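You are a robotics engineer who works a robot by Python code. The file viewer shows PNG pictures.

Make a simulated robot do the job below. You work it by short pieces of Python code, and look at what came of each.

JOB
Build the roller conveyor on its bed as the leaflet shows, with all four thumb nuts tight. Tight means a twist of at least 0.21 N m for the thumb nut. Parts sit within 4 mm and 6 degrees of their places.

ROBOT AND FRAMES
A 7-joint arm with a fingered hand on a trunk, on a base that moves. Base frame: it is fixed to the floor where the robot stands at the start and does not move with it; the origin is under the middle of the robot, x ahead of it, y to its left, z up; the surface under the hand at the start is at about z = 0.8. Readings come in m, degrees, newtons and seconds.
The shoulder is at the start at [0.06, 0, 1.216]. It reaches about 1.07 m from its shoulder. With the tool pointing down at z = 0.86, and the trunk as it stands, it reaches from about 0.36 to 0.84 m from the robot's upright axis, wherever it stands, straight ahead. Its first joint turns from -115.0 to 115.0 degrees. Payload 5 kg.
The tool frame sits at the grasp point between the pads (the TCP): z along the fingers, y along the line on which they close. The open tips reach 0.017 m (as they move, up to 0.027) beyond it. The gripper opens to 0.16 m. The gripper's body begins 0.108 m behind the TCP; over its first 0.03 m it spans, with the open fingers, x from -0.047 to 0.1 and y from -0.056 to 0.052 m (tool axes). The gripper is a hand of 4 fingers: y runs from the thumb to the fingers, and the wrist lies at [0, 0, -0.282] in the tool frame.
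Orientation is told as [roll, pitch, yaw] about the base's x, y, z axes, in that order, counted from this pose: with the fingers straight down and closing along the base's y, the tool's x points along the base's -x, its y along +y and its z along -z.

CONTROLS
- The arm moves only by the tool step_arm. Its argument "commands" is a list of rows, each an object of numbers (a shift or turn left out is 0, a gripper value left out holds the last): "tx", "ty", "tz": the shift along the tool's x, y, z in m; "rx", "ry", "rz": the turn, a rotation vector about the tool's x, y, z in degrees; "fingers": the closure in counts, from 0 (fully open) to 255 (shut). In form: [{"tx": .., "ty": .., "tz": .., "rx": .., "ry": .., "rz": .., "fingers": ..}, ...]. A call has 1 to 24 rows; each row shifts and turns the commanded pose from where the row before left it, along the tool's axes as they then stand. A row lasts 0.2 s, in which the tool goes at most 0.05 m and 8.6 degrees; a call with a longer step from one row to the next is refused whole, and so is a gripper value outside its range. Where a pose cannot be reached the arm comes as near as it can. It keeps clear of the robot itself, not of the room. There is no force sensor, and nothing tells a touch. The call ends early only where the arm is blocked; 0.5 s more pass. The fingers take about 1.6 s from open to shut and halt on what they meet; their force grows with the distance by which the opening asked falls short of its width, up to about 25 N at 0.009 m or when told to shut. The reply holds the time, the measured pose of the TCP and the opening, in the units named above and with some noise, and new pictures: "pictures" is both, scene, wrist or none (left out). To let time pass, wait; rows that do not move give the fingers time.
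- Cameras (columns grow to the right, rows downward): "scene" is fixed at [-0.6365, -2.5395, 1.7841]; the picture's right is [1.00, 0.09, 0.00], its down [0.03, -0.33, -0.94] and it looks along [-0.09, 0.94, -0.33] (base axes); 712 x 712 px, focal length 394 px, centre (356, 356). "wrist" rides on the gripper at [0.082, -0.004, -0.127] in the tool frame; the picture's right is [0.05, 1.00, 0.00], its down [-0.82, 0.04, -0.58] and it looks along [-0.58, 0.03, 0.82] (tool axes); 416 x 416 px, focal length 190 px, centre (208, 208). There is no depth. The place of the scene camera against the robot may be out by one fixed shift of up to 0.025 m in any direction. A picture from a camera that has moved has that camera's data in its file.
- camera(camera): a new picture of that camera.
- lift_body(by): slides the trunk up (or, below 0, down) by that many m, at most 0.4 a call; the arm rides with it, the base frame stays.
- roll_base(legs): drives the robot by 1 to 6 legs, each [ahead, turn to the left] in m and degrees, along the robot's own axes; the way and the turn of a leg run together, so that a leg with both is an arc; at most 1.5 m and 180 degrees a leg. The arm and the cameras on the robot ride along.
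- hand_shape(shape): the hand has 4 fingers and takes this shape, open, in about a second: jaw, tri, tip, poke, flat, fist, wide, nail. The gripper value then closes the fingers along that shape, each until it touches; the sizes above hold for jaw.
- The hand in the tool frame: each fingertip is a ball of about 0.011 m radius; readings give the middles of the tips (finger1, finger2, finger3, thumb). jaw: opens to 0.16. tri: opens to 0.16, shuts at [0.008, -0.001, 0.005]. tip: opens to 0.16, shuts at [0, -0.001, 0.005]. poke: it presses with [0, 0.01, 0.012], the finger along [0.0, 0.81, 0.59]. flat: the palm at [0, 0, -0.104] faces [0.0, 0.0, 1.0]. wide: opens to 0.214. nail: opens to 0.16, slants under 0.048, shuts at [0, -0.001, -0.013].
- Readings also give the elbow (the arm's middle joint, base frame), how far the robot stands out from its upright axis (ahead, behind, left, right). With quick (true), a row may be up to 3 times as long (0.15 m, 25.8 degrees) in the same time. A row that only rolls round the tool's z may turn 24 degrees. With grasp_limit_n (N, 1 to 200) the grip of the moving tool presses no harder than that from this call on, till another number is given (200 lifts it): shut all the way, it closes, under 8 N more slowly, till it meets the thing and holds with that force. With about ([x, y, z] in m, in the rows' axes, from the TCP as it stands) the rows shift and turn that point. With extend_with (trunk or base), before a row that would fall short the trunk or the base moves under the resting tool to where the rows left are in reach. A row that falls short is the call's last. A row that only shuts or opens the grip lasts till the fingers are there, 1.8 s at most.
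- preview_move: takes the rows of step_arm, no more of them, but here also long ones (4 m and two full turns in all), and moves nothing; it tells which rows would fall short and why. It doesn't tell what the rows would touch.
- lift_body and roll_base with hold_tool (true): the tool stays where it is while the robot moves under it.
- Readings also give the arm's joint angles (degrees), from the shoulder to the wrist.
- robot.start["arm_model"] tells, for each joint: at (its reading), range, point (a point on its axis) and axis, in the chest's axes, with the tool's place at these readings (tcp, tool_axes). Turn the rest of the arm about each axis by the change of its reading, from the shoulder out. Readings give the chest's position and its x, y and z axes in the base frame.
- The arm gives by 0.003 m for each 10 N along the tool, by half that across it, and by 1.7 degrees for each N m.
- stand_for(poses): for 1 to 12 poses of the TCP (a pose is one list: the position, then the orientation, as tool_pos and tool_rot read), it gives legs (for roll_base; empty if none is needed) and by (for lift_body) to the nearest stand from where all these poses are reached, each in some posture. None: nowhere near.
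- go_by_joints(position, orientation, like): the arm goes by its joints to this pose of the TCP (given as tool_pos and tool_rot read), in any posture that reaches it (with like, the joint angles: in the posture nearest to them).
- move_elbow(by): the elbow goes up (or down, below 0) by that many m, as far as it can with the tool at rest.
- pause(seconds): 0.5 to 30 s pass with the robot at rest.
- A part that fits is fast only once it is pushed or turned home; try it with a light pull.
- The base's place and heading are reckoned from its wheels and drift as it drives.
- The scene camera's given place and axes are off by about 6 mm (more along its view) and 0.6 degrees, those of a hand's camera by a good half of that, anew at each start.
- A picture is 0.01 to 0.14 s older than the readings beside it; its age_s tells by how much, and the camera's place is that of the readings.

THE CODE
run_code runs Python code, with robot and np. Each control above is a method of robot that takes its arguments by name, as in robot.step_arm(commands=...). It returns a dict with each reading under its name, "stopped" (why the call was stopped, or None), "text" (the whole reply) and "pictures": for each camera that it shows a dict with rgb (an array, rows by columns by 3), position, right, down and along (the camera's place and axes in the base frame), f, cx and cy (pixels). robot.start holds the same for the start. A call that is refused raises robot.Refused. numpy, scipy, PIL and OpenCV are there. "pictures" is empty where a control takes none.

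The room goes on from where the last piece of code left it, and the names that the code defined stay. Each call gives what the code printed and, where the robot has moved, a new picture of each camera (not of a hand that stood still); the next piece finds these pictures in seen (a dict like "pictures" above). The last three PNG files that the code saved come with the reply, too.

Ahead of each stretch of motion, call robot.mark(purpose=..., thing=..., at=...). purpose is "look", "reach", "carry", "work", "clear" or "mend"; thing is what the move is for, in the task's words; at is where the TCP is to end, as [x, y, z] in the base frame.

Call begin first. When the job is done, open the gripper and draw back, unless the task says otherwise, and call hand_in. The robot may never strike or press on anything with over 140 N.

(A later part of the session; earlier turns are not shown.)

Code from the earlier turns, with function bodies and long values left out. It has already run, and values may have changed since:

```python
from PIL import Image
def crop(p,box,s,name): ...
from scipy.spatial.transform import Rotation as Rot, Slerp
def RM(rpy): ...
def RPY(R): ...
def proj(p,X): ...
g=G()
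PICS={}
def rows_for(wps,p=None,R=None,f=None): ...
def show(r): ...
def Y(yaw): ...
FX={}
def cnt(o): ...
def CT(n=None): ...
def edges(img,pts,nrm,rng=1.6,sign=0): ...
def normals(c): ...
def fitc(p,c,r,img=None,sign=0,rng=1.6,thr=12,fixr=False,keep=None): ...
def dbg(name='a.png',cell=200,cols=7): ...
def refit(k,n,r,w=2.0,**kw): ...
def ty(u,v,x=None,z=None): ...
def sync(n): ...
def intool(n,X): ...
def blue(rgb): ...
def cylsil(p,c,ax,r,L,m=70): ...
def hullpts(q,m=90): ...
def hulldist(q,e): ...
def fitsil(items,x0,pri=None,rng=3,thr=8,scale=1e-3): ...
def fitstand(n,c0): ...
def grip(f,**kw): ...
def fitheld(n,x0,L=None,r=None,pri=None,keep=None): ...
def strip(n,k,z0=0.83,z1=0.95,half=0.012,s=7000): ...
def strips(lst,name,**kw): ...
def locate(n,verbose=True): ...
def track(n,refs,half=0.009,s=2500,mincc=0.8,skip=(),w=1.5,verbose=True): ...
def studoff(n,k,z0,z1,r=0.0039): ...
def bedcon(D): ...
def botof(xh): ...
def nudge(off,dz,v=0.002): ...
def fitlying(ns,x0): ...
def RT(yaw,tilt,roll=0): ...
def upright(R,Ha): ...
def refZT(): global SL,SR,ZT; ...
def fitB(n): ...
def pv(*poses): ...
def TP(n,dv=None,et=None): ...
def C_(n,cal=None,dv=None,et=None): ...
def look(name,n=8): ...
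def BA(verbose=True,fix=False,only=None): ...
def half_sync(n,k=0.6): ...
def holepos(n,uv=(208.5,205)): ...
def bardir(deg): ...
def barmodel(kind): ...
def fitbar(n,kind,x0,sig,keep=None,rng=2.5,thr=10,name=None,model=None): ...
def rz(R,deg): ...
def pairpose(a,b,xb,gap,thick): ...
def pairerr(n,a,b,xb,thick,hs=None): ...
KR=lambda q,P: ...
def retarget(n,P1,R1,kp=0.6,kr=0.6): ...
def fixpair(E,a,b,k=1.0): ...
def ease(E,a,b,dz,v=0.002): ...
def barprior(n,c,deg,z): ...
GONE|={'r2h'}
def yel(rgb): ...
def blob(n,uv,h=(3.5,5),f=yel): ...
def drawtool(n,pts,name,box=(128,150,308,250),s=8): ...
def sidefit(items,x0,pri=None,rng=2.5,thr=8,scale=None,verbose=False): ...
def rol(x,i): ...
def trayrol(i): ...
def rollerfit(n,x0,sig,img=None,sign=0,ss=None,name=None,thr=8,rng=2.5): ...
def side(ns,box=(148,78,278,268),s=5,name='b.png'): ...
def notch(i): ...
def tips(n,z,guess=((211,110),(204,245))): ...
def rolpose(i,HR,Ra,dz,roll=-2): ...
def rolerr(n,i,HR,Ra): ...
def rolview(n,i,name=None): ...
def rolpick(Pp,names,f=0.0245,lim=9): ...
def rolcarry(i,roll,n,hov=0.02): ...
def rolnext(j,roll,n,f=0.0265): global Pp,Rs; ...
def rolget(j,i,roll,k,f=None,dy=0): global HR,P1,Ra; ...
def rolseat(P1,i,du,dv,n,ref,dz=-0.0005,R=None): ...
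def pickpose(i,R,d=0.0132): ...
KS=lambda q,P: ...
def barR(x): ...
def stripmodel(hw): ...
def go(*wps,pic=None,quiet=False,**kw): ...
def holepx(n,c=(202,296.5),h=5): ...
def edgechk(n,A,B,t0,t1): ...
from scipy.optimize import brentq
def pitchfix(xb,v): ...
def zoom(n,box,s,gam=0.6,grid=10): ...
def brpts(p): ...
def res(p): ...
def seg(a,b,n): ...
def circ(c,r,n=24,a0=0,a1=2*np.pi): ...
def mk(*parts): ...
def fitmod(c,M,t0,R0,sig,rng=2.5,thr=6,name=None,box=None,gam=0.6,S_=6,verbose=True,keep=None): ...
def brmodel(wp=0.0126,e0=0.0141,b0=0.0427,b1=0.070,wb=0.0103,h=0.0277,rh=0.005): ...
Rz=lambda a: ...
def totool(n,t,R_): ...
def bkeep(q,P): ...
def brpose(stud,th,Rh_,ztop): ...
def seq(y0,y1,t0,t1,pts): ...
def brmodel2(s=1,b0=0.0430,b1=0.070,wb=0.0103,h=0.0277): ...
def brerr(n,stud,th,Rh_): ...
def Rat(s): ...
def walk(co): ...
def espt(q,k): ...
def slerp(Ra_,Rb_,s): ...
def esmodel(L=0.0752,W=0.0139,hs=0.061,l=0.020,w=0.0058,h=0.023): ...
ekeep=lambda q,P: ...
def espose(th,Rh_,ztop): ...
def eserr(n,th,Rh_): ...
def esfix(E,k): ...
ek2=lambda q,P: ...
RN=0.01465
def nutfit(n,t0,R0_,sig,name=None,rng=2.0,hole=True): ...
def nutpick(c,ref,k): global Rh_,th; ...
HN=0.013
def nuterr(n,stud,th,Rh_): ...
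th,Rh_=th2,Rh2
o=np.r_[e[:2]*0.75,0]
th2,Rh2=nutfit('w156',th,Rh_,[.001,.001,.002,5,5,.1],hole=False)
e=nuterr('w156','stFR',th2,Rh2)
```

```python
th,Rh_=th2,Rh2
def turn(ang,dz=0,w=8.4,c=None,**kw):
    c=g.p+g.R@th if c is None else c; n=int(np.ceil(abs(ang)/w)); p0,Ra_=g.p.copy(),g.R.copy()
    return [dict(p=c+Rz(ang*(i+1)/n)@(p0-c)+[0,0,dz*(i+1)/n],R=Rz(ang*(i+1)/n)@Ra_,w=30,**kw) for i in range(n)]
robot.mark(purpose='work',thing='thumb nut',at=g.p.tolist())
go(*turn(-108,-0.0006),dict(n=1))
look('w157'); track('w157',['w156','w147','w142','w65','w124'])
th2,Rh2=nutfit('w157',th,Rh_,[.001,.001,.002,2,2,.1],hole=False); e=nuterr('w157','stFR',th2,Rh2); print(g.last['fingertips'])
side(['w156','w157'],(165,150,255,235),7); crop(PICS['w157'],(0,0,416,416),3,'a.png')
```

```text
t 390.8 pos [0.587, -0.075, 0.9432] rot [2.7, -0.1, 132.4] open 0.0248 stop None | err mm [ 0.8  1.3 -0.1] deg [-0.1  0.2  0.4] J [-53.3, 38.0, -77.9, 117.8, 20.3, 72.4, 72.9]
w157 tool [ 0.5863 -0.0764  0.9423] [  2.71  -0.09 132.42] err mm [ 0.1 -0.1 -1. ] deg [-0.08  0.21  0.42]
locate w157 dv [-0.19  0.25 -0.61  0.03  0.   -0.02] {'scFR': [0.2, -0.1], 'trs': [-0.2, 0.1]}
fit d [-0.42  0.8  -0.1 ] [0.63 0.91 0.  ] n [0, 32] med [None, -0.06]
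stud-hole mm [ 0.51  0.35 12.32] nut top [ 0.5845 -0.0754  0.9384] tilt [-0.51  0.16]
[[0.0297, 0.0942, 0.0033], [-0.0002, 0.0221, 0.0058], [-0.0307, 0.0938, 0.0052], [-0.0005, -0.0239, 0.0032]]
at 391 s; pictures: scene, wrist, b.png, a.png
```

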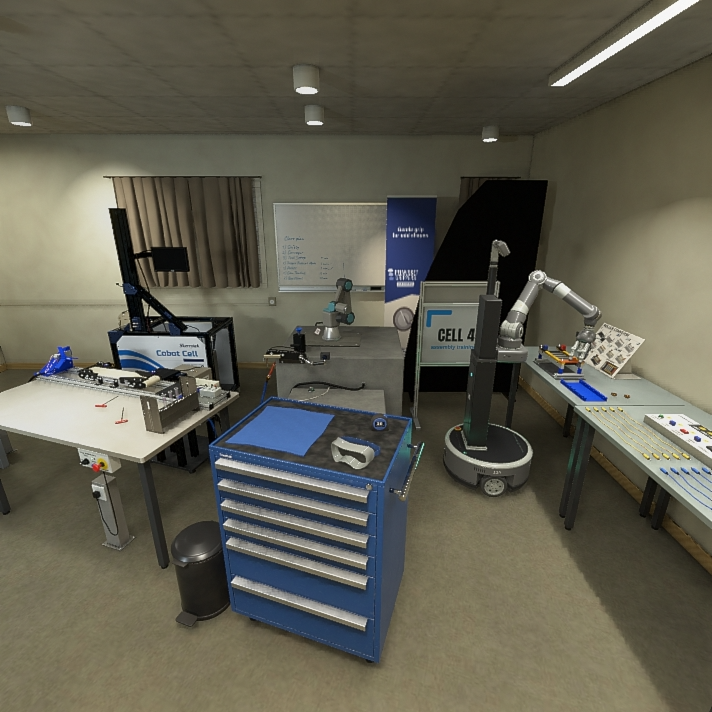

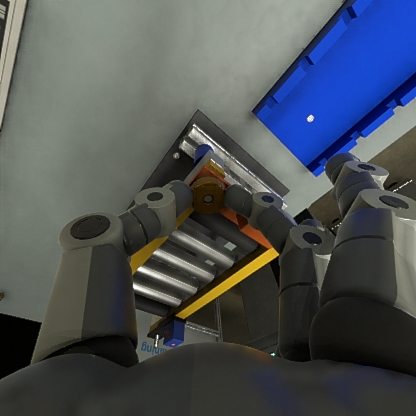

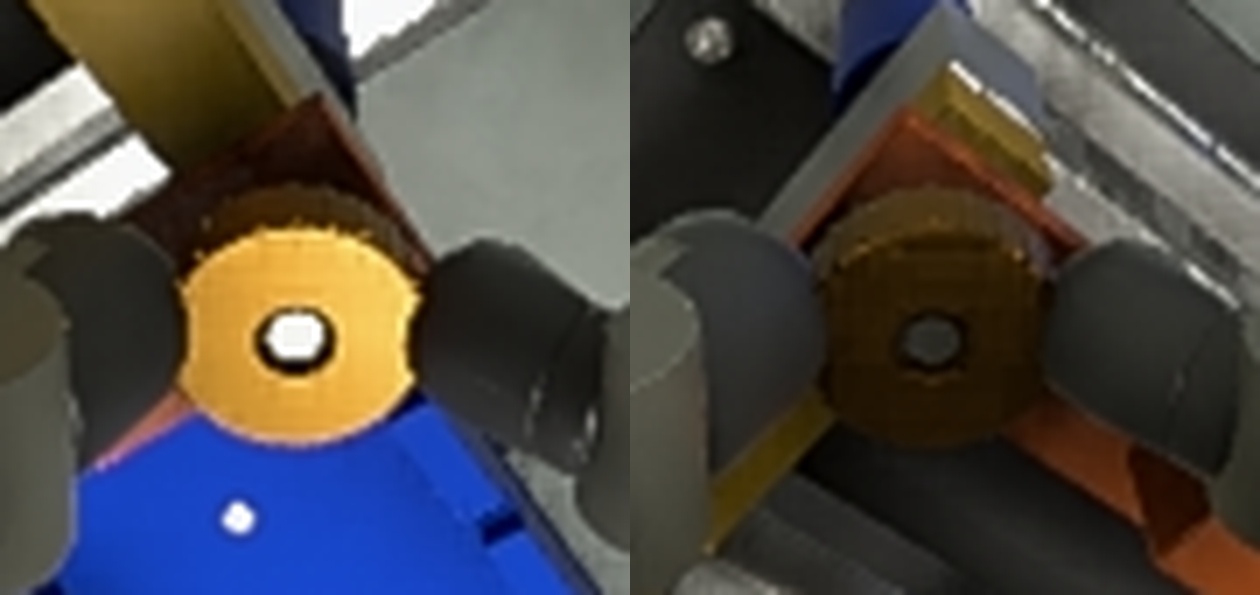

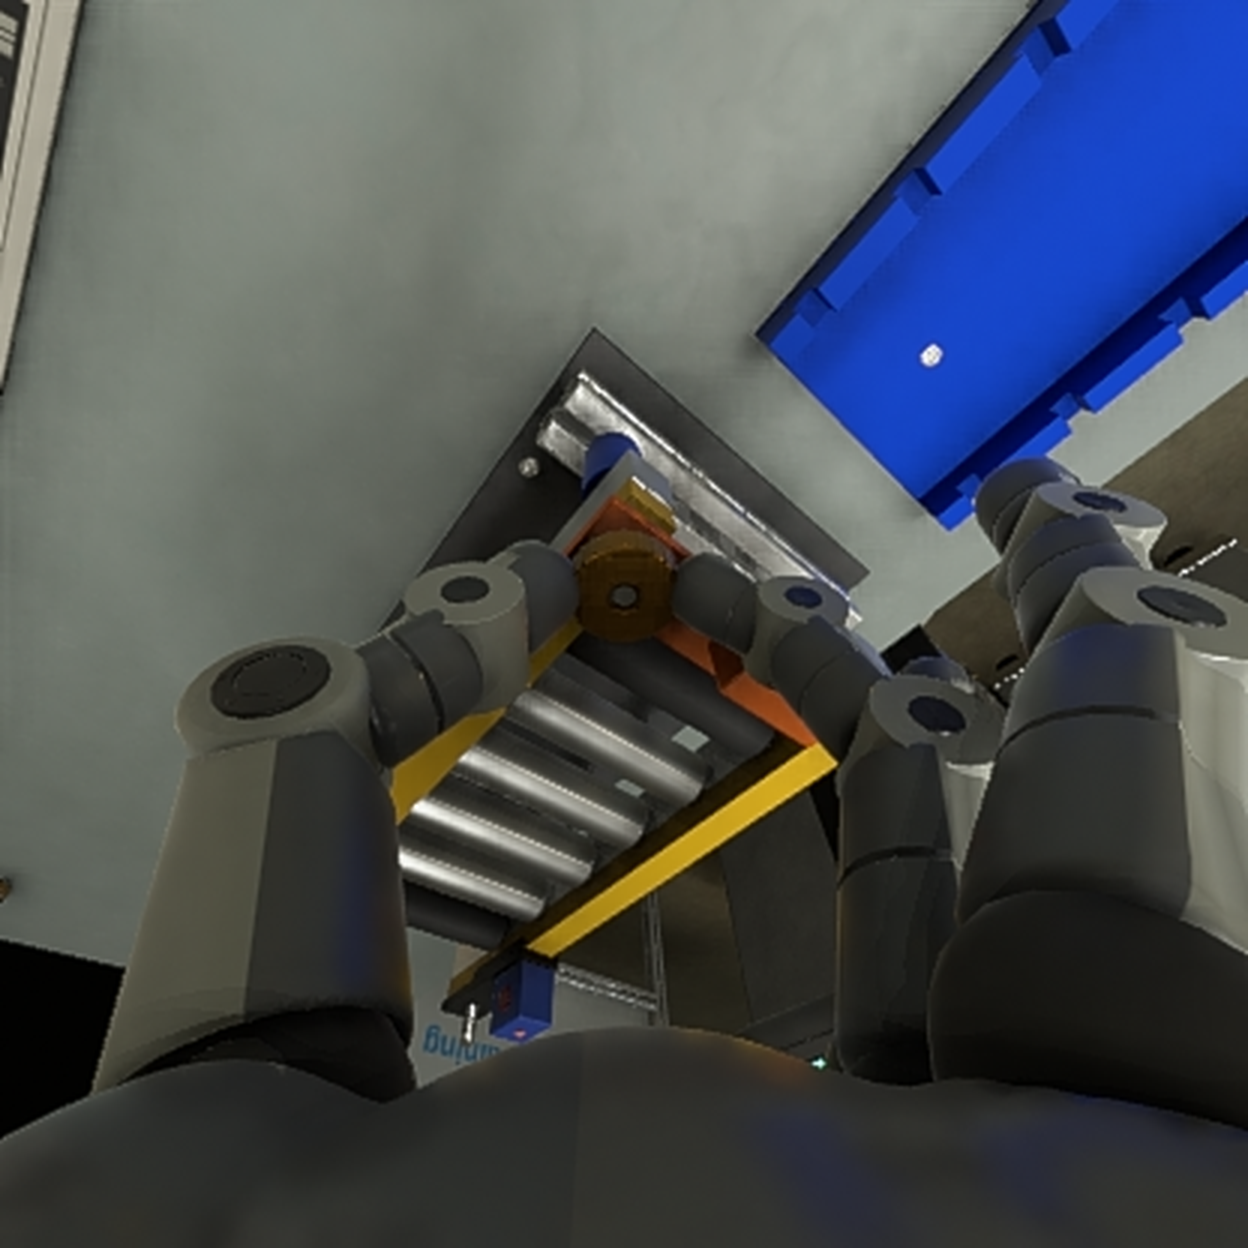

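```python
def raw(rows,**kw):
    r=robot.step_arm(commands=rows,**kw); g.last=r
    if r['stopped'] or 'out of reach' in r['text']:
        print('STOPPED',r['text']); g.p=np.array(r['tool_pos']); g.R=RM(r['tool_rot']); raise RuntimeError('stopped')
    for q in rows:
        g.p=g.p+g.R@np.array([q.get(k,0) for k in('tx','ty','tz')]); g.R=g.R@Rot.from_rotvec([q.get(k,0) for k in('rx','ry','rz')],degrees=True).as_matrix(); g.f=q.get('fingers',g.f)
    show(r); return r
def roll(a,w=22):   # a>0: clockwise seen from above
    n=int(np.ceil(abs(a)/w)); return [dict(rz=float(a/n)) for i in range(n)]
OPN=cnt(0.038)
grip(OPN)
look('w158'); track('w158',['w157'])
Pn=np.r_[FX['stFR'][:2]+[0.0004,0.0003],0.9423]
rows,_,_,_=rows_for([dict(p=Pn,R=Y(-228))])
raw(rows+roll(-108)+[dict()])
look('w159'); track('w159',['w156','w155'])
t_,R_=nutfit('w159',*totool('w159',np.r_[FX['stFR'][:2],0.939],np.eye(3)),[.001,.001,.002,.3,.3,.1],hole=False); nuterr('w159','stFR',t_,R_); print(t_)
side(['w156','w158','w159'],(165,150,255,235),7)
```

```text
t 392.1 pos [0.5881, -0.0757, 0.9388] rot [2.7, -0.1, 132.4] open 0.0377 stop None | err mm [ 1.9  0.6 -4.5] deg [-0.1  0.2  0.4] J [-53.1, 38.2, -77.7, 117.9, 20.6, 72.1, 72.9]
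[[0.0304, 0.1233, -0.013], [0.0001, 0.0304, 0.0065], [-0.03, 0.117, -0.0074], [-0.0002, -0.0325, 0.0037]]
w158 tool [ 0.5871 -0.0761  0.9398] [  2.68  -0.17 132.38] err mm [ 0.9  0.3 -3.5] deg [0.01 0.25 0.38]
locate w158 dv [-0.01  0.02 -0.65  0.01 -0.   -0.03] {'scFR': [0.1, -0.1], 'trs': [-0.1, 0.1]}
t 393.8 pos [0.5869, -0.0742, 0.9395] rot [-0.1, 0.0, -119.2] open 0.0379 stop None | err mm [ 1.3  0.6 -2.8] deg [0.  0.1 0.8] J [-34.2, 18.4, -49.7, 119.6, 2.8, 58.2, -12.4]
w159 tool [ 0.5861 -0.0744  0.9393] [  -0.09   -0.03 -119.22] err mm [ 0.5  0.3 -3. ] deg [0.02 0.09 0.78]
locate w159 dv [-0.62 -1.34 -0.31 -0.    0.01  0.05] {'scFR': [-0.1, 0.5], 'trs': [0.1, -0.4]}
fit d [-1.09  0.13 -0.04] [-0.01 -0.03  0.  ] n [0, 60] med [None, -0.02]
stud-hole mm [ 0.42  1.02 11.73] nut top [ 0.5848 -0.0761  0.939 ] tilt [0.   0.03]
[-0.0006 -0.0005 -0.    ]
at 394 s; pictures: scene, wrist, b.png
```

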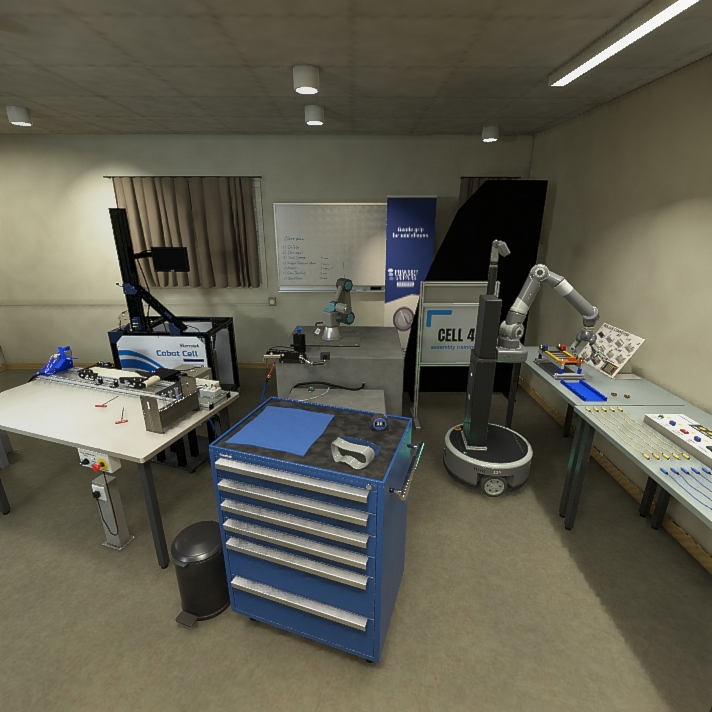

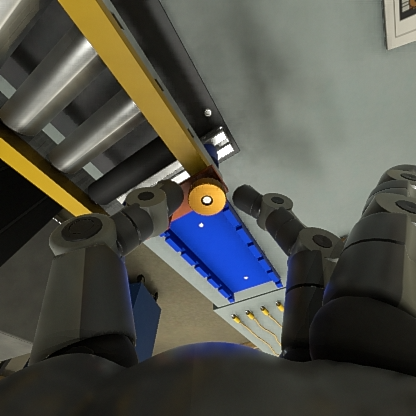

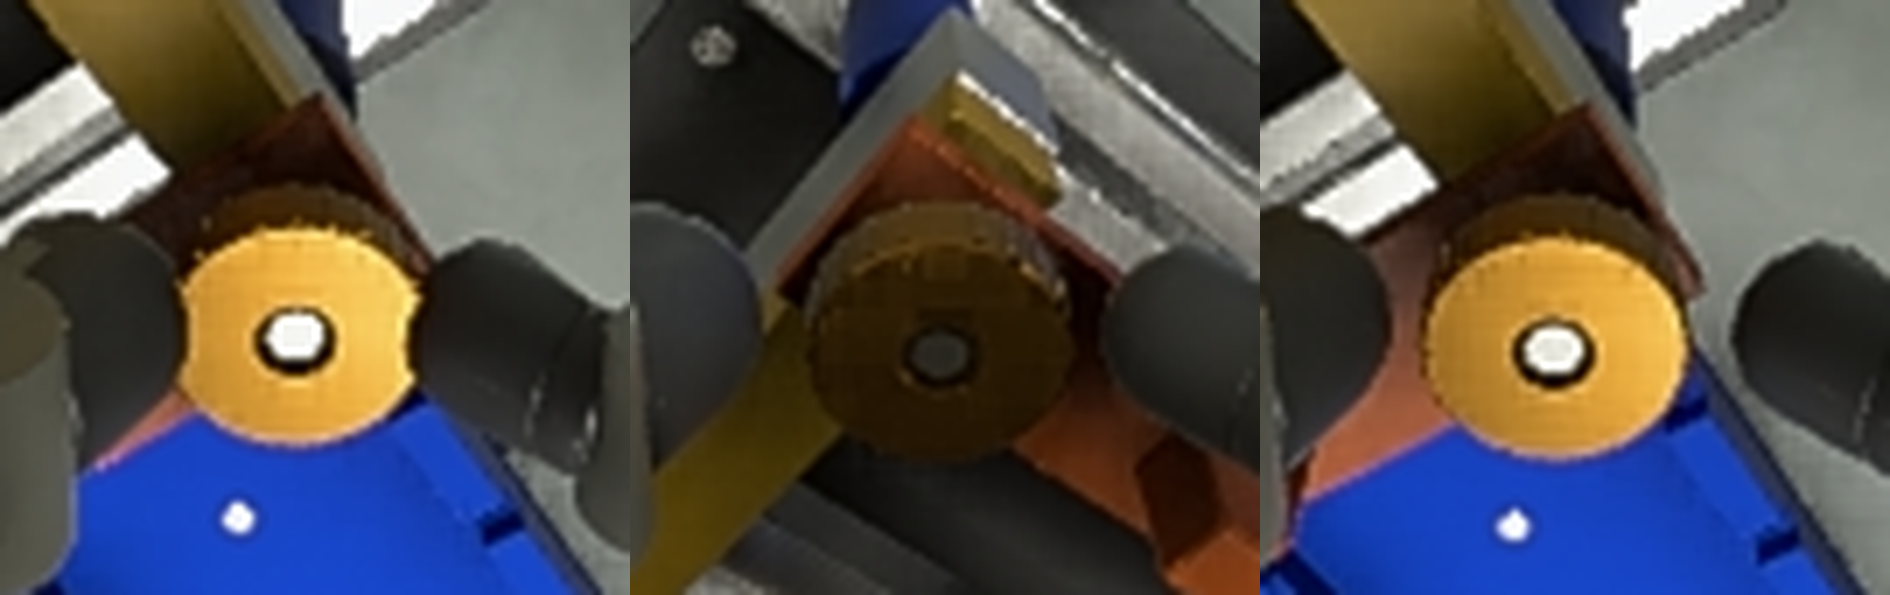

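```python
def cyc(a,n=1,last_open=True):
    rows=[]
    for i in range(n): rows+=[dict(fingers=255.)]+roll(a)+[dict(fingers=OPN)]+roll(-a)
    return rows
def tipoff(n,t_):
    """height of the stud's tip over the nut's top, from its parallax"""
    c=CT(n); im=PICS[n]['rgb'].astype(float); q=proj(c,t_); u0,v0=int(q[0])-8,int(q[1])-7; a=im[v0:v0+22,u0:u0+17,2]
    w=np.clip(a-0.6*a.max()-0.4*np.median(a),0,None); w=np.minimum(w,w.max()*0.5); V,U=np.mgrid[:a.shape[0],:a.shape[1]]
    m=np.array([(w*U).sum()/w.sum()+u0+.5,(w*V).sum()/w.sum()+v0+.5]); up=TP(n)[1].T@[0,0,1.]
    h=brentq(lambda h:proj(c,t_+up*h)[1]-m[1],-0.02,0.03); return round(h*1000,2),(m-proj(c,t_+up*h)).round(2)
print(tipoff('w156',th),tipoff('w159',t_))
raw(cyc(108,2),grasp_limit_n=12)
look('w160'); track('w160',['w159','w156'])
t_,R_=nutfit('w160',t_+[0,0,0.001],R_,[.001,.001,.002,.3,.3,.1],hole=False); nuterr('w160','stFR',t_,R_); print(t_,tipoff('w160',t_))
side(['w159','w160'],(165,150,255,235),7)
```

```text
(-1.56, array([ 0.08, -0.  ])) (-1.1, array([-0.11,  0.  ]))
t 402.1 pos [0.588, -0.0725, 0.9412] rot [-0.3, 0.0, -119.4] open 0.0392 stop None | err mm [ 2.4  2.3 -1.1] deg [0.1 0.3 0.6] J [-33.9, 18.6, -49.4, 119.4, 2.8, 58.5, -12.3]
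w160 tool [ 0.5868 -0.0734  0.9409] [  -0.25   -0.05 -119.42] err mm [ 1.3  1.3 -1.4] deg [0.08 0.24 0.58]
locate w160 dv [-1.04 -0.79 -0.27 -0.01  0.01  0.03] {'scFR': [-0.1, 0.6], 'trs': [0.1, -0.8], 'pl1': [-0.0, 0.0]}
fit d [-0.89  0.33 -0.57] [-0.03 -0.02  0.  ] n [0, 60] med [None, -0.01]
stud-hole mm [ 0.3   0.39 10.56] nut top [ 0.5849 -0.0754  0.9402] tilt [0.14 0.  ]
[-0.0015 -0.0002  0.0004] (-0.62, array([-0.04,  0.  ]))
at 402 s; pictures: scene, wrist, b.png
```

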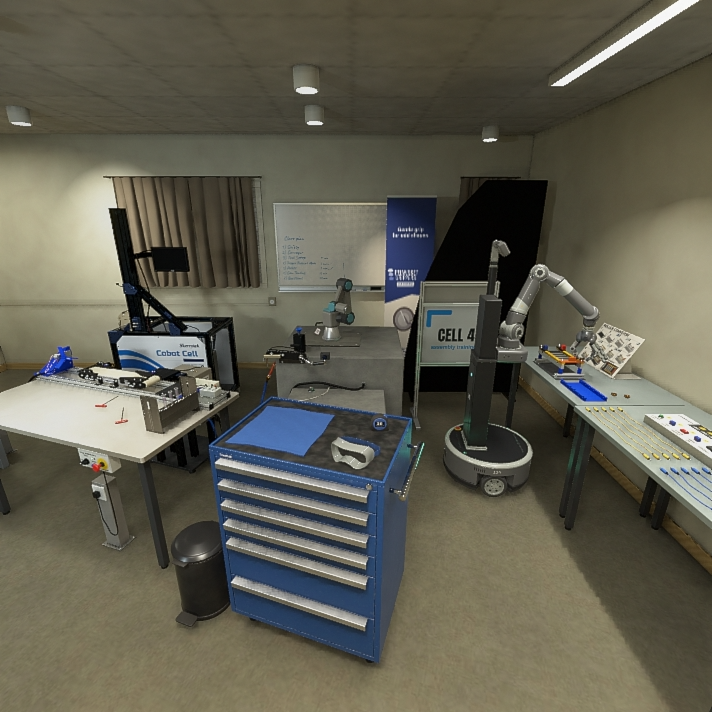

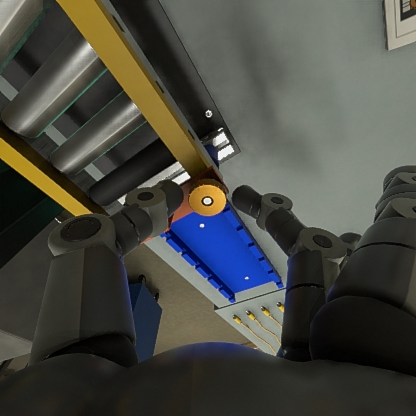

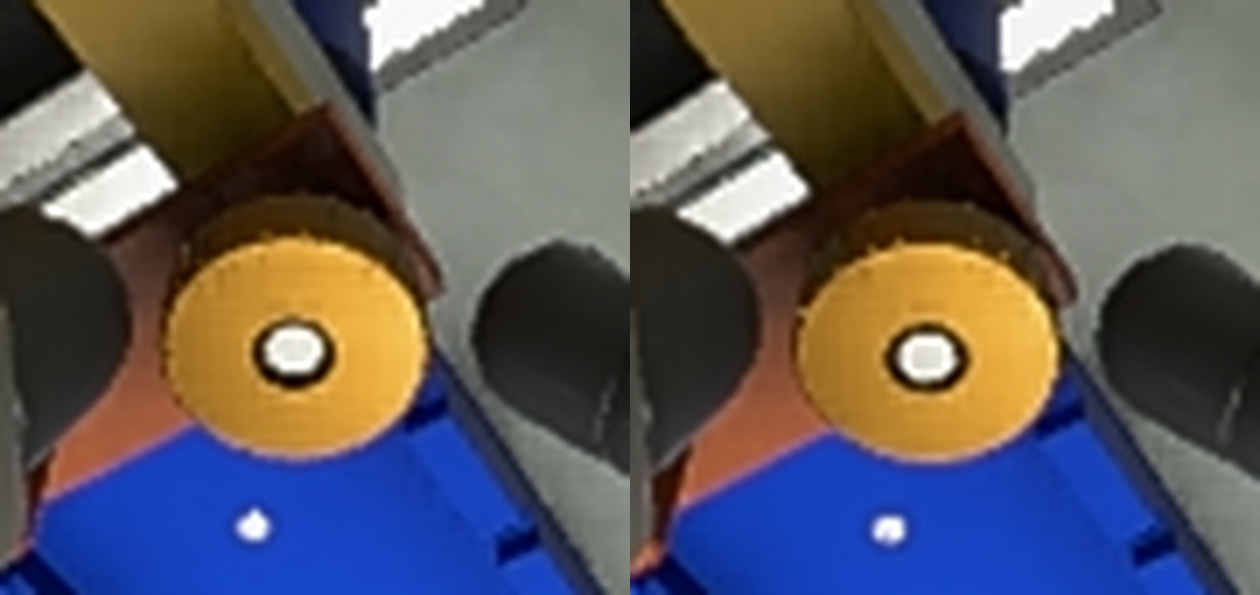

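```python
raw([dict(tx=0.0005,tz=0.0005)]+cyc(108,1),grasp_limit_n=12)
raw(cyc(108,2)); raw([dict(tz=0.0007)]+cyc(108,1))
look('w161'); track('w161',['w160','w159'])
t_,R_=nutfit('w161',t_,R_,[.001,.001,.002,.3,.3,.1],hole=False); nuterr('w161','stFR',t_,R_); print(t_,tipoff('w161',t_))
side(['w160','w161'],(165,150,255,235),7)
Image.fromarray(np.hstack([zoom('w123',(290,105,350,165),10),zoom('w107',(0,225,50,285),10)])).save('a.png')
```

```text
t 406.6 pos [0.5882, -0.0731, 0.9396] rot [-0.3, -0.1, -119.5] open 0.0383 stop None | err mm [ 2.4  1.2 -2.2] deg [0.1 0.3 0.5] J [-33.8, 18.5, -49.1, 119.1, 2.5, 58.8, -11.9]
t 414.7 pos [0.5874, -0.0736, 0.9409] rot [-0.2, 0.0, -119.5] open 0.039 stop None | err mm [ 1.6  0.7 -0.9] deg [0.1 0.2 0.5] J [-33.2, 18.2, -48.5, 119.4, 2.3, 58.3, -11.6]
t 419.5 pos [0.5868, -0.0746, 0.9376] rot [-0.2, 0.0, -119.3] open 0.0381 stop None | err mm [ 1.  -0.3 -3.5] deg [0.1 0.2 0.7] J [-32.4, 18.1, -47.6, 119.4, 2.0, 58.1, -11.5]
w161 tool [ 0.5856 -0.0762  0.9385] [  -0.22   -0.06 -119.36] err mm [-0.3 -1.9 -2.6] deg [0.06 0.22 0.64]
locate w161 dv [ 0.    0.43  0.01 -0.07 -0.    0.04] {'scFR': [-0.0, 0.0], 'trs': [-0.1, -0.8], 'pl1': [0.1, 0.2]}
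fit d [ 0.42 -0.24  0.54] [-0.02 -0.06  0.  ] n [0, 59] med [None, 0.02]
stud-hole mm [ 0.53  1.53 13.2 ] nut top [ 0.5847 -0.0766  0.9376] tilt [0.12 0.14]
[-0.0011 -0.0004  0.001 ] (0.64, array([-0.07,  0.  ]))
at 419 s; pictures: scene, wrist, b.png, a.png
```

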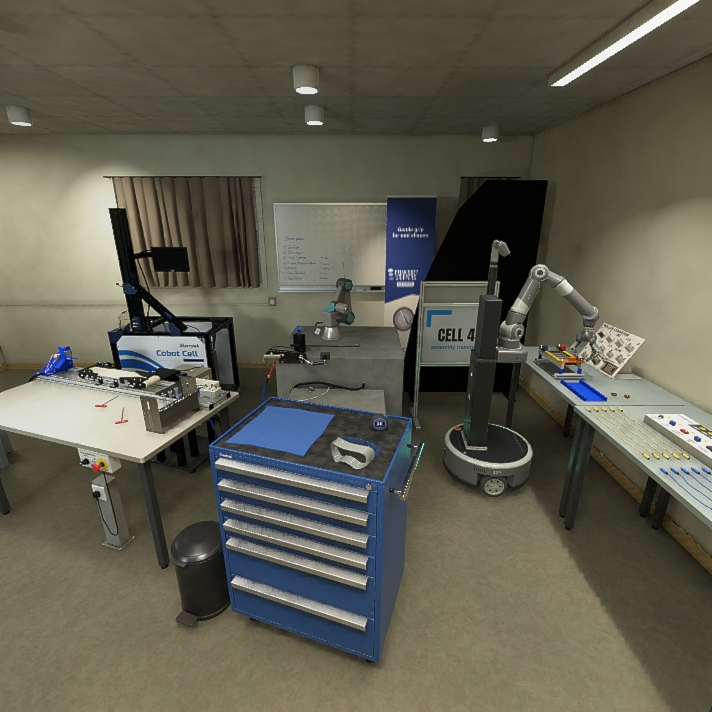

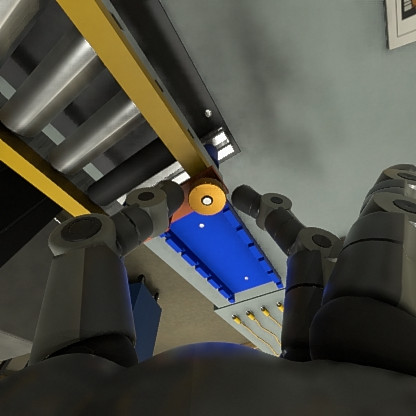

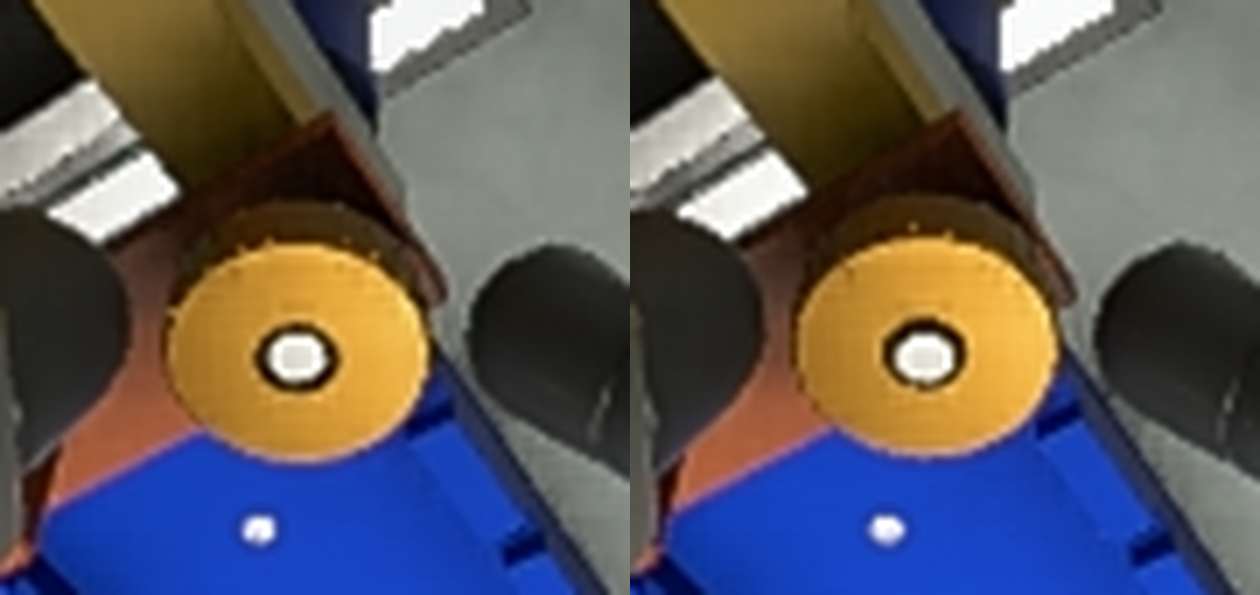

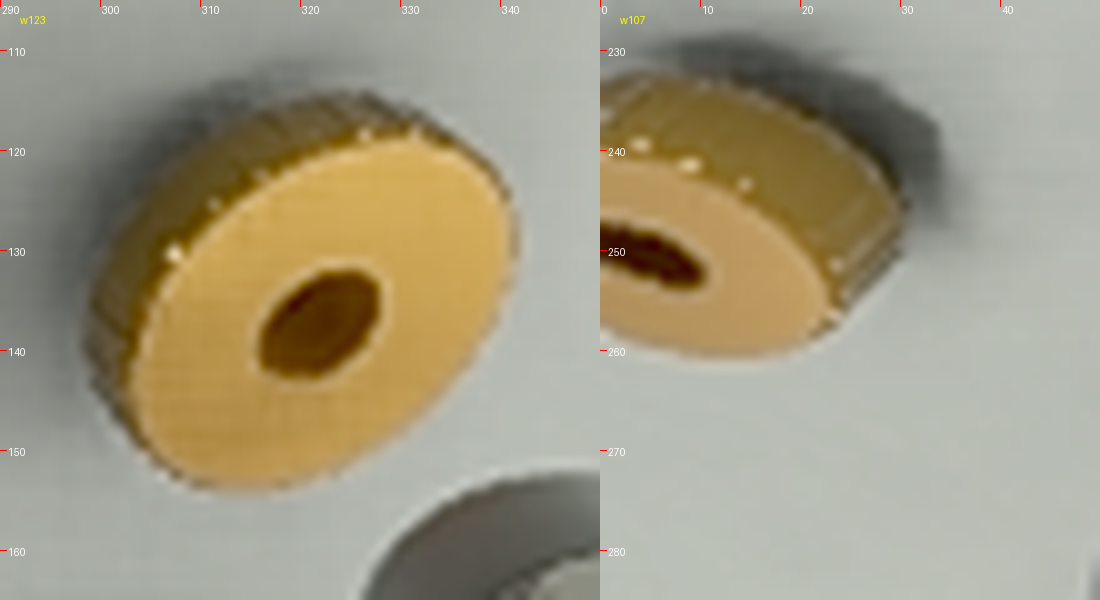

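```python
import inspect
print(g.p,RPY(g.R),g.f,OPN)
print({k:v for k,v in g.last.items() if k not in('pictures','text')})
print(cyc(108,1))
print(t_,R_)
```

```text
[ 0.5858 -0.0743  0.9411] [  -0.   -0. -120.] 194.4 194.4
{'stopped': None, 'clock': 419.5, 'tool_pos': [0.5868, -0.0746, 0.9376], 'tool_rot': [-0.2, 0.0, -119.3], 'opening': 0.0381, 'shape': 'tip', 'fingertips': [[0.0307, 0.1235, -0.0132], [-0.001, 0.0287, 0.006], [-0.0301, 0.1241, -0.0154], [0.0001, -0.0312, 0.0037]], 'joint angles': [-32.4, 18.1, -47.6, 119.4, 2.0, 58.1, -11.5], 'elbow': [0.2888, 0.0552, 1.4472], "joints allow a turn about the tool's z of": [290.0, -170.0], 'trunk travel left (down, up)': [-0.697, 0.293], 'robot x, y, heading': [0.0936, -0.0044, -0.2], 'stands out': [0.635, 0.302, 0.345, 0.345], 'chest position': [0.0922, 0.0011, 1.0868], 'chest axes': [[1.0, 0.0002, 0.0], [-0.0002, 1.0, -0.0004], [0.0, 0.0004, 1.0]]}
[{'fingers': 255.0}, {'rz': 21.6}, {'rz': 21.6}, {'rz': 21.6}, {'rz': 21.6}, {'rz': 21.6}, {'fingers': 194.4}, {'rz': -21.6}, {'rz': -21.6}, {'rz': -21.6}, {'rz': -21.6}, {'rz': -21.6}]
[-0.0011 -0.0004  0.001 ] [[ 0.4874  0.8732  0.0012]
 [ 0.8732 -0.4874 -0.0027]
 [-0.0017  0.0023 -1.    ]]
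at 419 s; pictures: none, as the robot has not moved
```

```python
robot.mark(purpose='work',thing='thumb nut',at=[0.5856,-0.0748,0.938])
for i in range(3): raw(cyc(108,2))
look('w162')
t_,R_=nutfit('w162',t_+[0,0,0.0015],R_,[.001,.001,.002,.3,.3,.1],hole=False,name='a.png'); print(t_,tipoff('w162',t_), TP('w162')[0]+TP('w162')[1]@t_)
side(['w161','w162'],(160,160,260,250),6)
```

```text
t 428.0 pos [0.5861, -0.0712, 0.9386] rot [-0.4, -0.1, -119.4] open 0.0393 stop None | err mm [ 0.3  3.1 -2.5] deg [0.1 0.4 0.6] J [-31.5, 17.8, -46.3, 119.4, 1.3, 58.2, -10.7]
t 436.5 pos [0.5867, -0.0733, 0.9388] rot [-0.4, -0.1, -119.6] open 0.0386 stop None | err mm [ 0.9  1.  -2.3] deg [0.1 0.4 0.4] J [-31.7, 17.9, -46.6, 119.3, 1.4, 58.2, -10.6]
t 444.8 pos [0.5863, -0.0716, 0.9398] rot [0.1, -0.1, -119.6] open 0.0388 stop None | err mm [ 0.5  2.7 -1.3] deg [-0.1 -0.   0.4] J [-30.7, 17.1, -45.0, 119.8, 0.5, 57.2, -9.1]
w162 tool [ 0.5845 -0.0728  0.9394] [   0.06   -0.15 -119.57] err mm [-1.3  1.5 -1.7] deg [-0.16  0.03  0.43]
fit d [-1.09  1.52  1.03] [-0.02  0.02 -0.  ] n [0, 60] med [None, -0.07]
[-0.0022  0.0011  0.0035] (2.76, array([-0.11,  0.  ])) [ 0.5844 -0.0753  0.9359]
at 445 s; pictures: scene, wrist, a.png, b.png
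```

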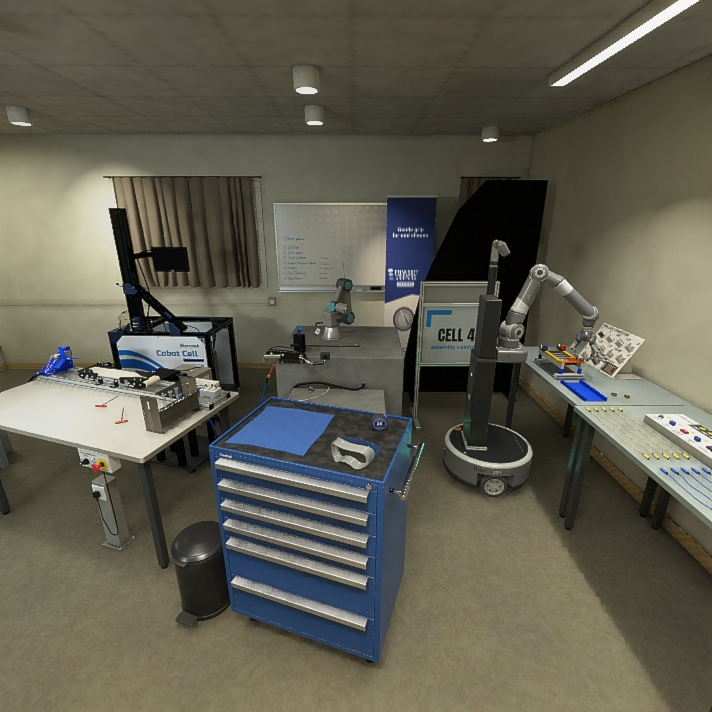

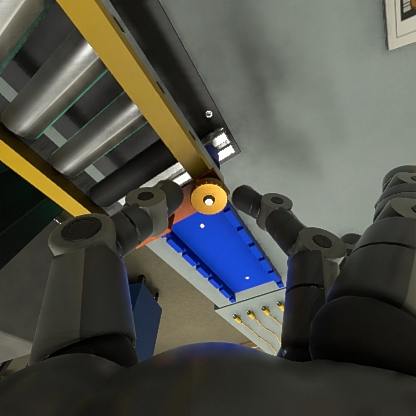

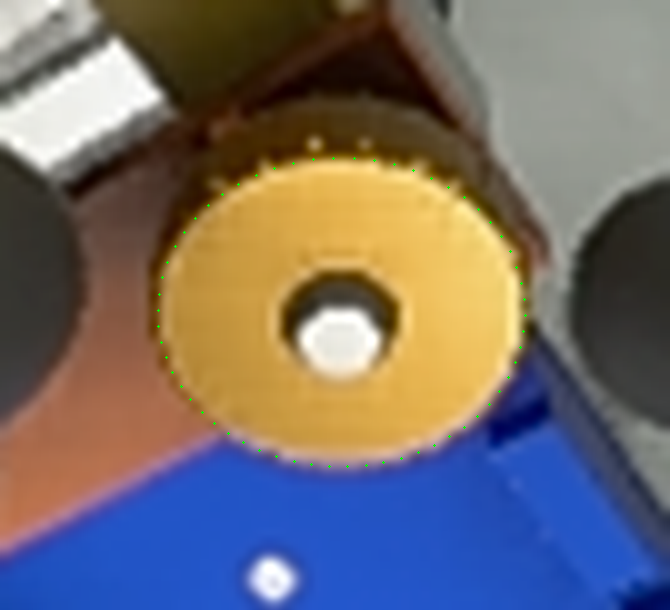

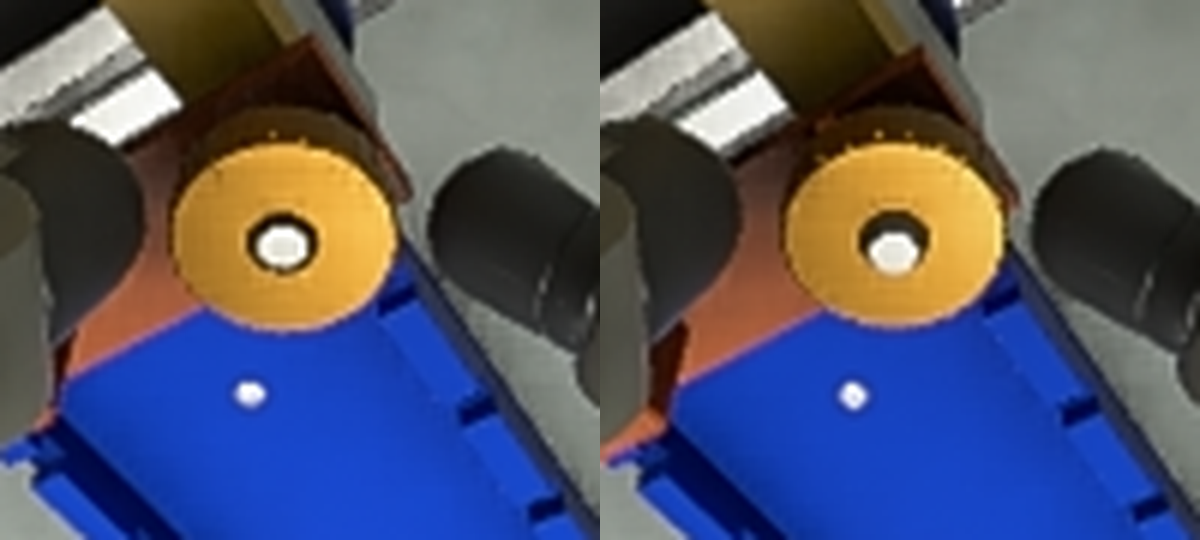

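```python
raw([dict(tz=0.001)]+cyc(108,1)+[]) if False else None
rows=cyc(108,2); rows[0]['tz']=0.001
raw(rows)
for i in range(2): raw(cyc(108,2))
look('w163')
t_,R_=nutfit('w163',t_+[0,0,0.001],R_,[.001,.001,.002,.3,.3,.1],hole=False,name='a.png'); print(t_,tipoff('w163',t_), TP('w163')[0]+TP('w163')[1]@t_)
side(['w162','w163'],(160,160,260,250),6)
```

```text
t 452.3 pos [0.5866, -0.0728, 0.9377] rot [-0.1, -0.3, -119.7] open 0.0388 stop None | err mm [ 0.8  1.5 -2.4] deg [-0.2  0.2  0.3] J [-30.7, 17.5, -45.2, 119.5, 0.7, 57.6, -9.6]
t 461.1 pos [0.5861, -0.0736, 0.9357] rot [-0.4, -0.2, -119.3] open 0.0378 stop None | err mm [ 0.3  0.7 -4.4] deg [0.  0.4 0.7] J [-28.8, 17.3, -43.2, 119.5, 0.1, 57.4, -9.3]
t 469.8 pos [0.5852, -0.0729, 0.9372] rot [-0.3, 0.0, -119.6] open 0.0378 stop None | err mm [-0.6  1.4 -2.9] deg [0.1 0.3 0.4] J [-29.7, 17.2, -44.2, 119.7, 0.6, 57.3, -9.6]
w163 tool [ 0.585  -0.0738  0.9373] [  -0.26   -0.07 -119.49] err mm [-0.8  0.5 -2.8] deg [0.07 0.26 0.51]
fit d [ 0.43 -0.56 -1.29] [-0.05 -0.05  0.  ] n [0, 60] med [None, 0.06]
[-0.0018  0.0006  0.0032] (3.19, array([-0.08,  0.  ])) [ 0.5847 -0.0756  0.9341]
at 470 s; pictures: scene, wrist, a.png, b.png
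```

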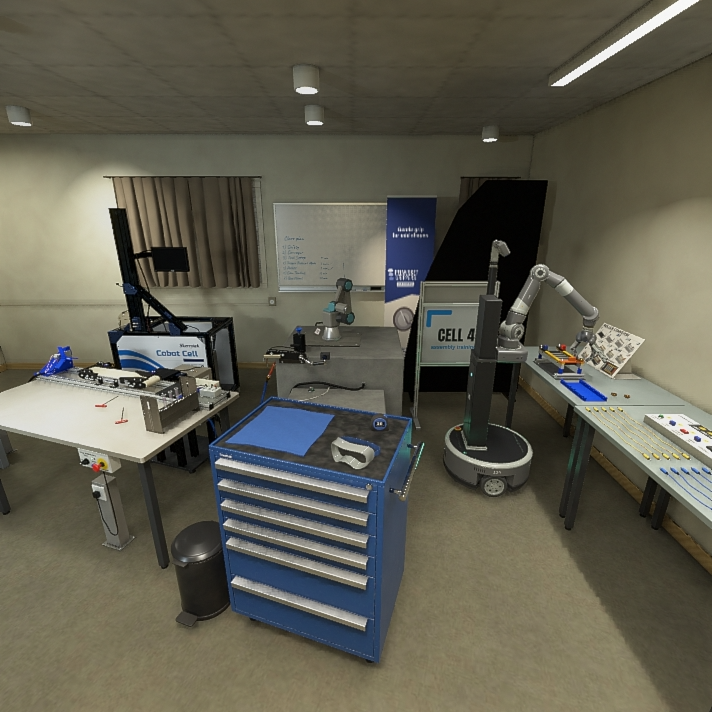

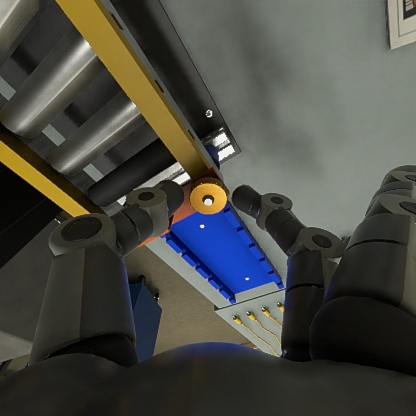

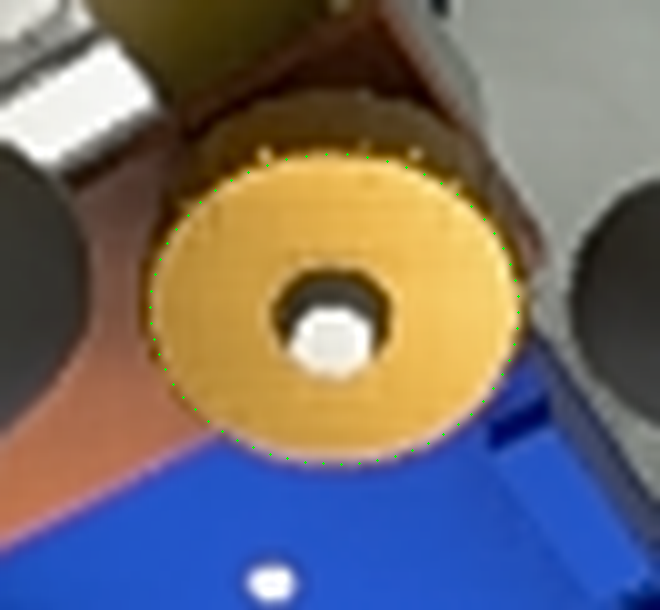

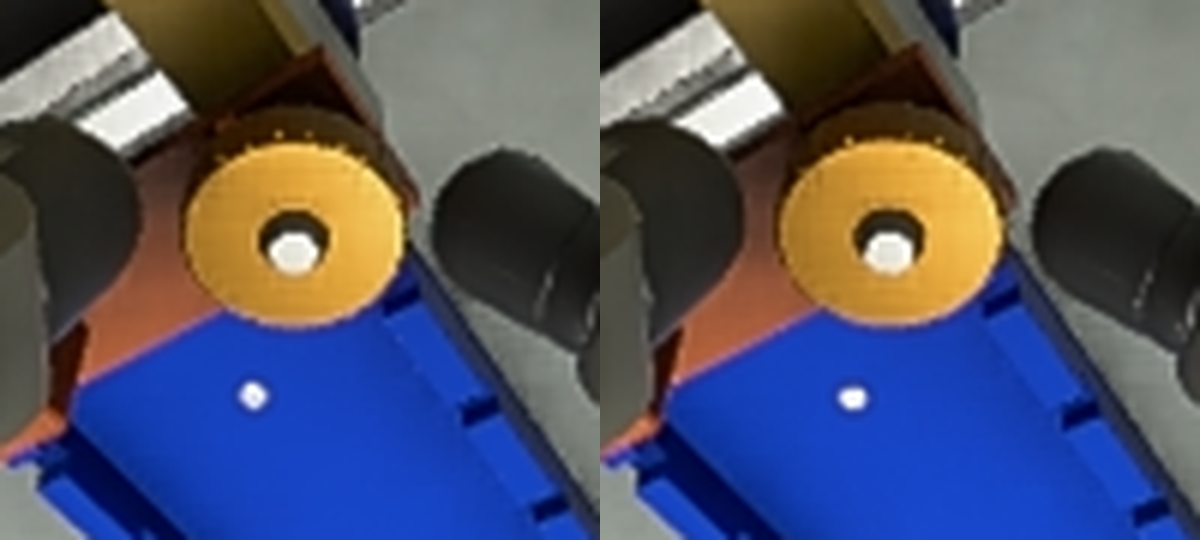

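```python
for k in range(140,164):
    n='w%d'%k
    if n in PICS:
        P,R=TP(n); print(n,P.round(4),np.round(RPY(R),1),proj(C_(n),np.r_[FX['stFR'][:2],0.92]).round(1))
print(HN,RN)
print({k:np.round(v,4).tolist() for k,v in FX.items()}); print(GONE)
```

```text
w140 [0.6122 0.3414 0.8265] [  2.2   0.2 -93.2] [195.1 444.3]
w141 [0.6122 0.3411 0.8482] [  2.2   0.2 -93.1] [195.1 424.4]
w142 [ 0.5262 -0.0824  0.9813] [   3.3   -0.  -173.8] [206.5 102.9]
w143 [ 0.5224 -0.0803  0.9684] [   3.4    0.9 -174.2] [209.7 101.1]
w144 [ 0.5247 -0.0814  0.9647] [   3.4    0.9 -174.3] [208.1 104.7]
w145 [ 0.5246 -0.0813  0.9534] [   3.4    0.9 -174.2] [209.2 106.4]
w146 [ 0.5238 -0.0816  0.9382] [   3.4    1.  -174.3] [210.1 108. ]
w147 [ 0.5241 -0.0813  0.9379] [   3.3    1.  -174.3] [210.6 108.6]
w148 [ 0.7304 -0.109   0.8446] [   2.1   -0.  -119.9] [-52.  335.2]
w149 [ 0.7319 -0.1108  0.819 ] [   2.1   -0.  -119.9] [-122.6  399.9]
w150 [ 0.7316 -0.1104  0.8188] [   2.     0.  -119.9] [-121.6  399.9]
w151 [ 0.7294 -0.112   0.8377] [   2.3   -0.  -119.9] [-73.4 348.6]
w152 [ 0.5856 -0.0746  0.9721] [   2.3   -0.  -119.8] [206.  172.1]
w153 [ 0.586  -0.074   0.9564] [   2.3   -0.1 -119.8] [206.3 179.9]
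w154 [ 0.5861 -0.0753  0.9498] [   2.2   -0.1 -119.8] [205.8 182.3]
w155 [ 0.5858 -0.0753  0.9457] [   2.3   -0.1 -119.8] [206.1 184.3]
w156 [ 0.5856 -0.0751  0.9433] [   2.3   -0.1 -119.9] [206.4 185.6]
w157 [ 0.5861 -0.0762  0.9417] [  2.7  -0.1 132.4] [206.7 187.8]
w158 [ 0.5871 -0.076   0.9392] [  2.7  -0.2 132.3] [207.7 189.9]
w159 [ 0.5855 -0.0758  0.939 ] [  -0.1   -0.  -119.2] [207.4 187.5]
w160 [ 0.5858 -0.0742  0.9406] [  -0.3   -0.1 -119.4] [207.9 188.1]
w161 [ 0.5856 -0.0758  0.9385] [  -0.2   -0.1 -119.3] [207.3 187.8]
w162 [ 0.5845 -0.0728  0.9394] [   0.1   -0.2 -119.6] [209.8 189.5]
w163 [ 0.585  -0.0738  0.9373] [  -0.3   -0.1 -119.5] [208.9 190.1]
0.013 0.01465
{'scNR': [0.4387, -0.0551, 0.8072], 'scFR': [0.6033, -0.0384, 0.8075], 'scNL': [0.4165, 0.1638, 0.8064], 'scFL': [0.5813, 0.1804, 0.8063], 'r1h': [0.3902, 0.2563, 0.8265], 'r2h': [0.4758, 0.2652, 0.8265], 'y1h': [0.5053, 0.2725, 0.8145], 'oh': [0.6081, 0.28, 0.8066], 'y2a': [0.8516, -0.1128, 0.8144], 'y2b': [0.8678, -0.405, 0.8138], 'nutA': [0.7304, -0.1099, 0.8145], 'nutB': [0.6754, -0.3322, 0.8144], 'nutC': [0.7355, -0.3546, 0.8145], 'spA': [0.6516, -0.1139, 0.8397], 'spB': [0.6526, -0.2148, 0.8399], 'spC': [0.7022, -0.406, 0.8397], 'stNR': [0.4636, -0.0872, 0.938], 'stFR': [0.5852, -0.0751, 0.9378], 'stNL': [0.4346, 0.2012, 0.9384], 'stFL': [0.5562, 0.2133, 0.9382], 'bedNR': [0.434, -0.1203, 0.8044], 'bedFR': [0.6207, -0.1014, 0.8026], 'bedNL': [0.3987, 0.2268, 0.8033], 'trs': [0.5106, -0.1962, 0.8042], 'L_90_40': [0.7831, 0.2638, 0.8465], 'L_135_40': [0.792, 0.212, 0.8455], 'L_269_211': [0.8916, 0.0839, 0.9955], 'L_135_211': [0.8774, 0.2185, 0.9946], 'L_135_254': [0.8985, 0.2202, 1.0309], 'L_180_125': [0.8396, 0.1699, 0.9211], 'L_180_168': [0.8615, 0.1719, 0.9581], 'L_180_211': [0.8827, 0.1735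, 0.9948], 'L_180_254': [0.9028, 0.175, 1.031], 'L_224_125': [0.8443, 0.1248, 0.9211], 'L_224_168': [0.8659, 0.1268, 0.9584], 'L_224_211': [0.887, 0.1288, 0.9952], 'L_224_254': [0.907, 0.1307, 1.0314], 'L_269_125': [0.8489, 0.0791, 0.9213], 'L_269_168': [0.8705, 0.0815, 0.9586], 'L_269_254': [0.9119, 0.0861, 1.0319], 'spB0': [0.652, -0.2144, 0.8414], 'trs2': [0.5298, -0.379, 0.8039], 'trayFLo': [0.5692, -0.1471, 0.8226], 'trayFRo': [0.5989, -0.4146, 0.824], 'bedFL': [0.5863, 0.2458, 0.8017], 'oh2': [0.6149, 0.4019, 0.8064], 'nutD': [0.6884, 0.5103, 0.8129], 'spD': [0.74, 0.4485, 0.8403], 'sh': [0.8816, 0.4269, 0.8095], 'pl0': [0.4421, -0.5429, 0.8154], 'pl1': [0.5262, -0.5343, 0.8152], 'pl2': [0.6127, -0.5287, 0.814], 'stNLb': [0.4346, 0.2012, 0.9138]}
{'spB', 'r1h', 'spC', 'spA', 'spD', 'r2h'}
at 470 s; pictures: none, as the robot has not moved
```

```python
GONE|={'nutA','oh','oh2','y1h','y2a','y2b','sh'}
ims=[zoom('w147',(180,80,240,140),8),zoom('w152',(180,135,240,195),8),zoom('w163',(180,155,240,215),8)]
ims2=[zoom('w157',(175,160,235,220),8),zoom('w158',(175,160,235,220),8),zoom('w159',(180,155,240,215),8)]
Image.fromarray(np.vstack([np.hstack(ims),np.hstack(ims2)])).save('a.png')
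```

```text
at 470 s; pictures: a.png
```

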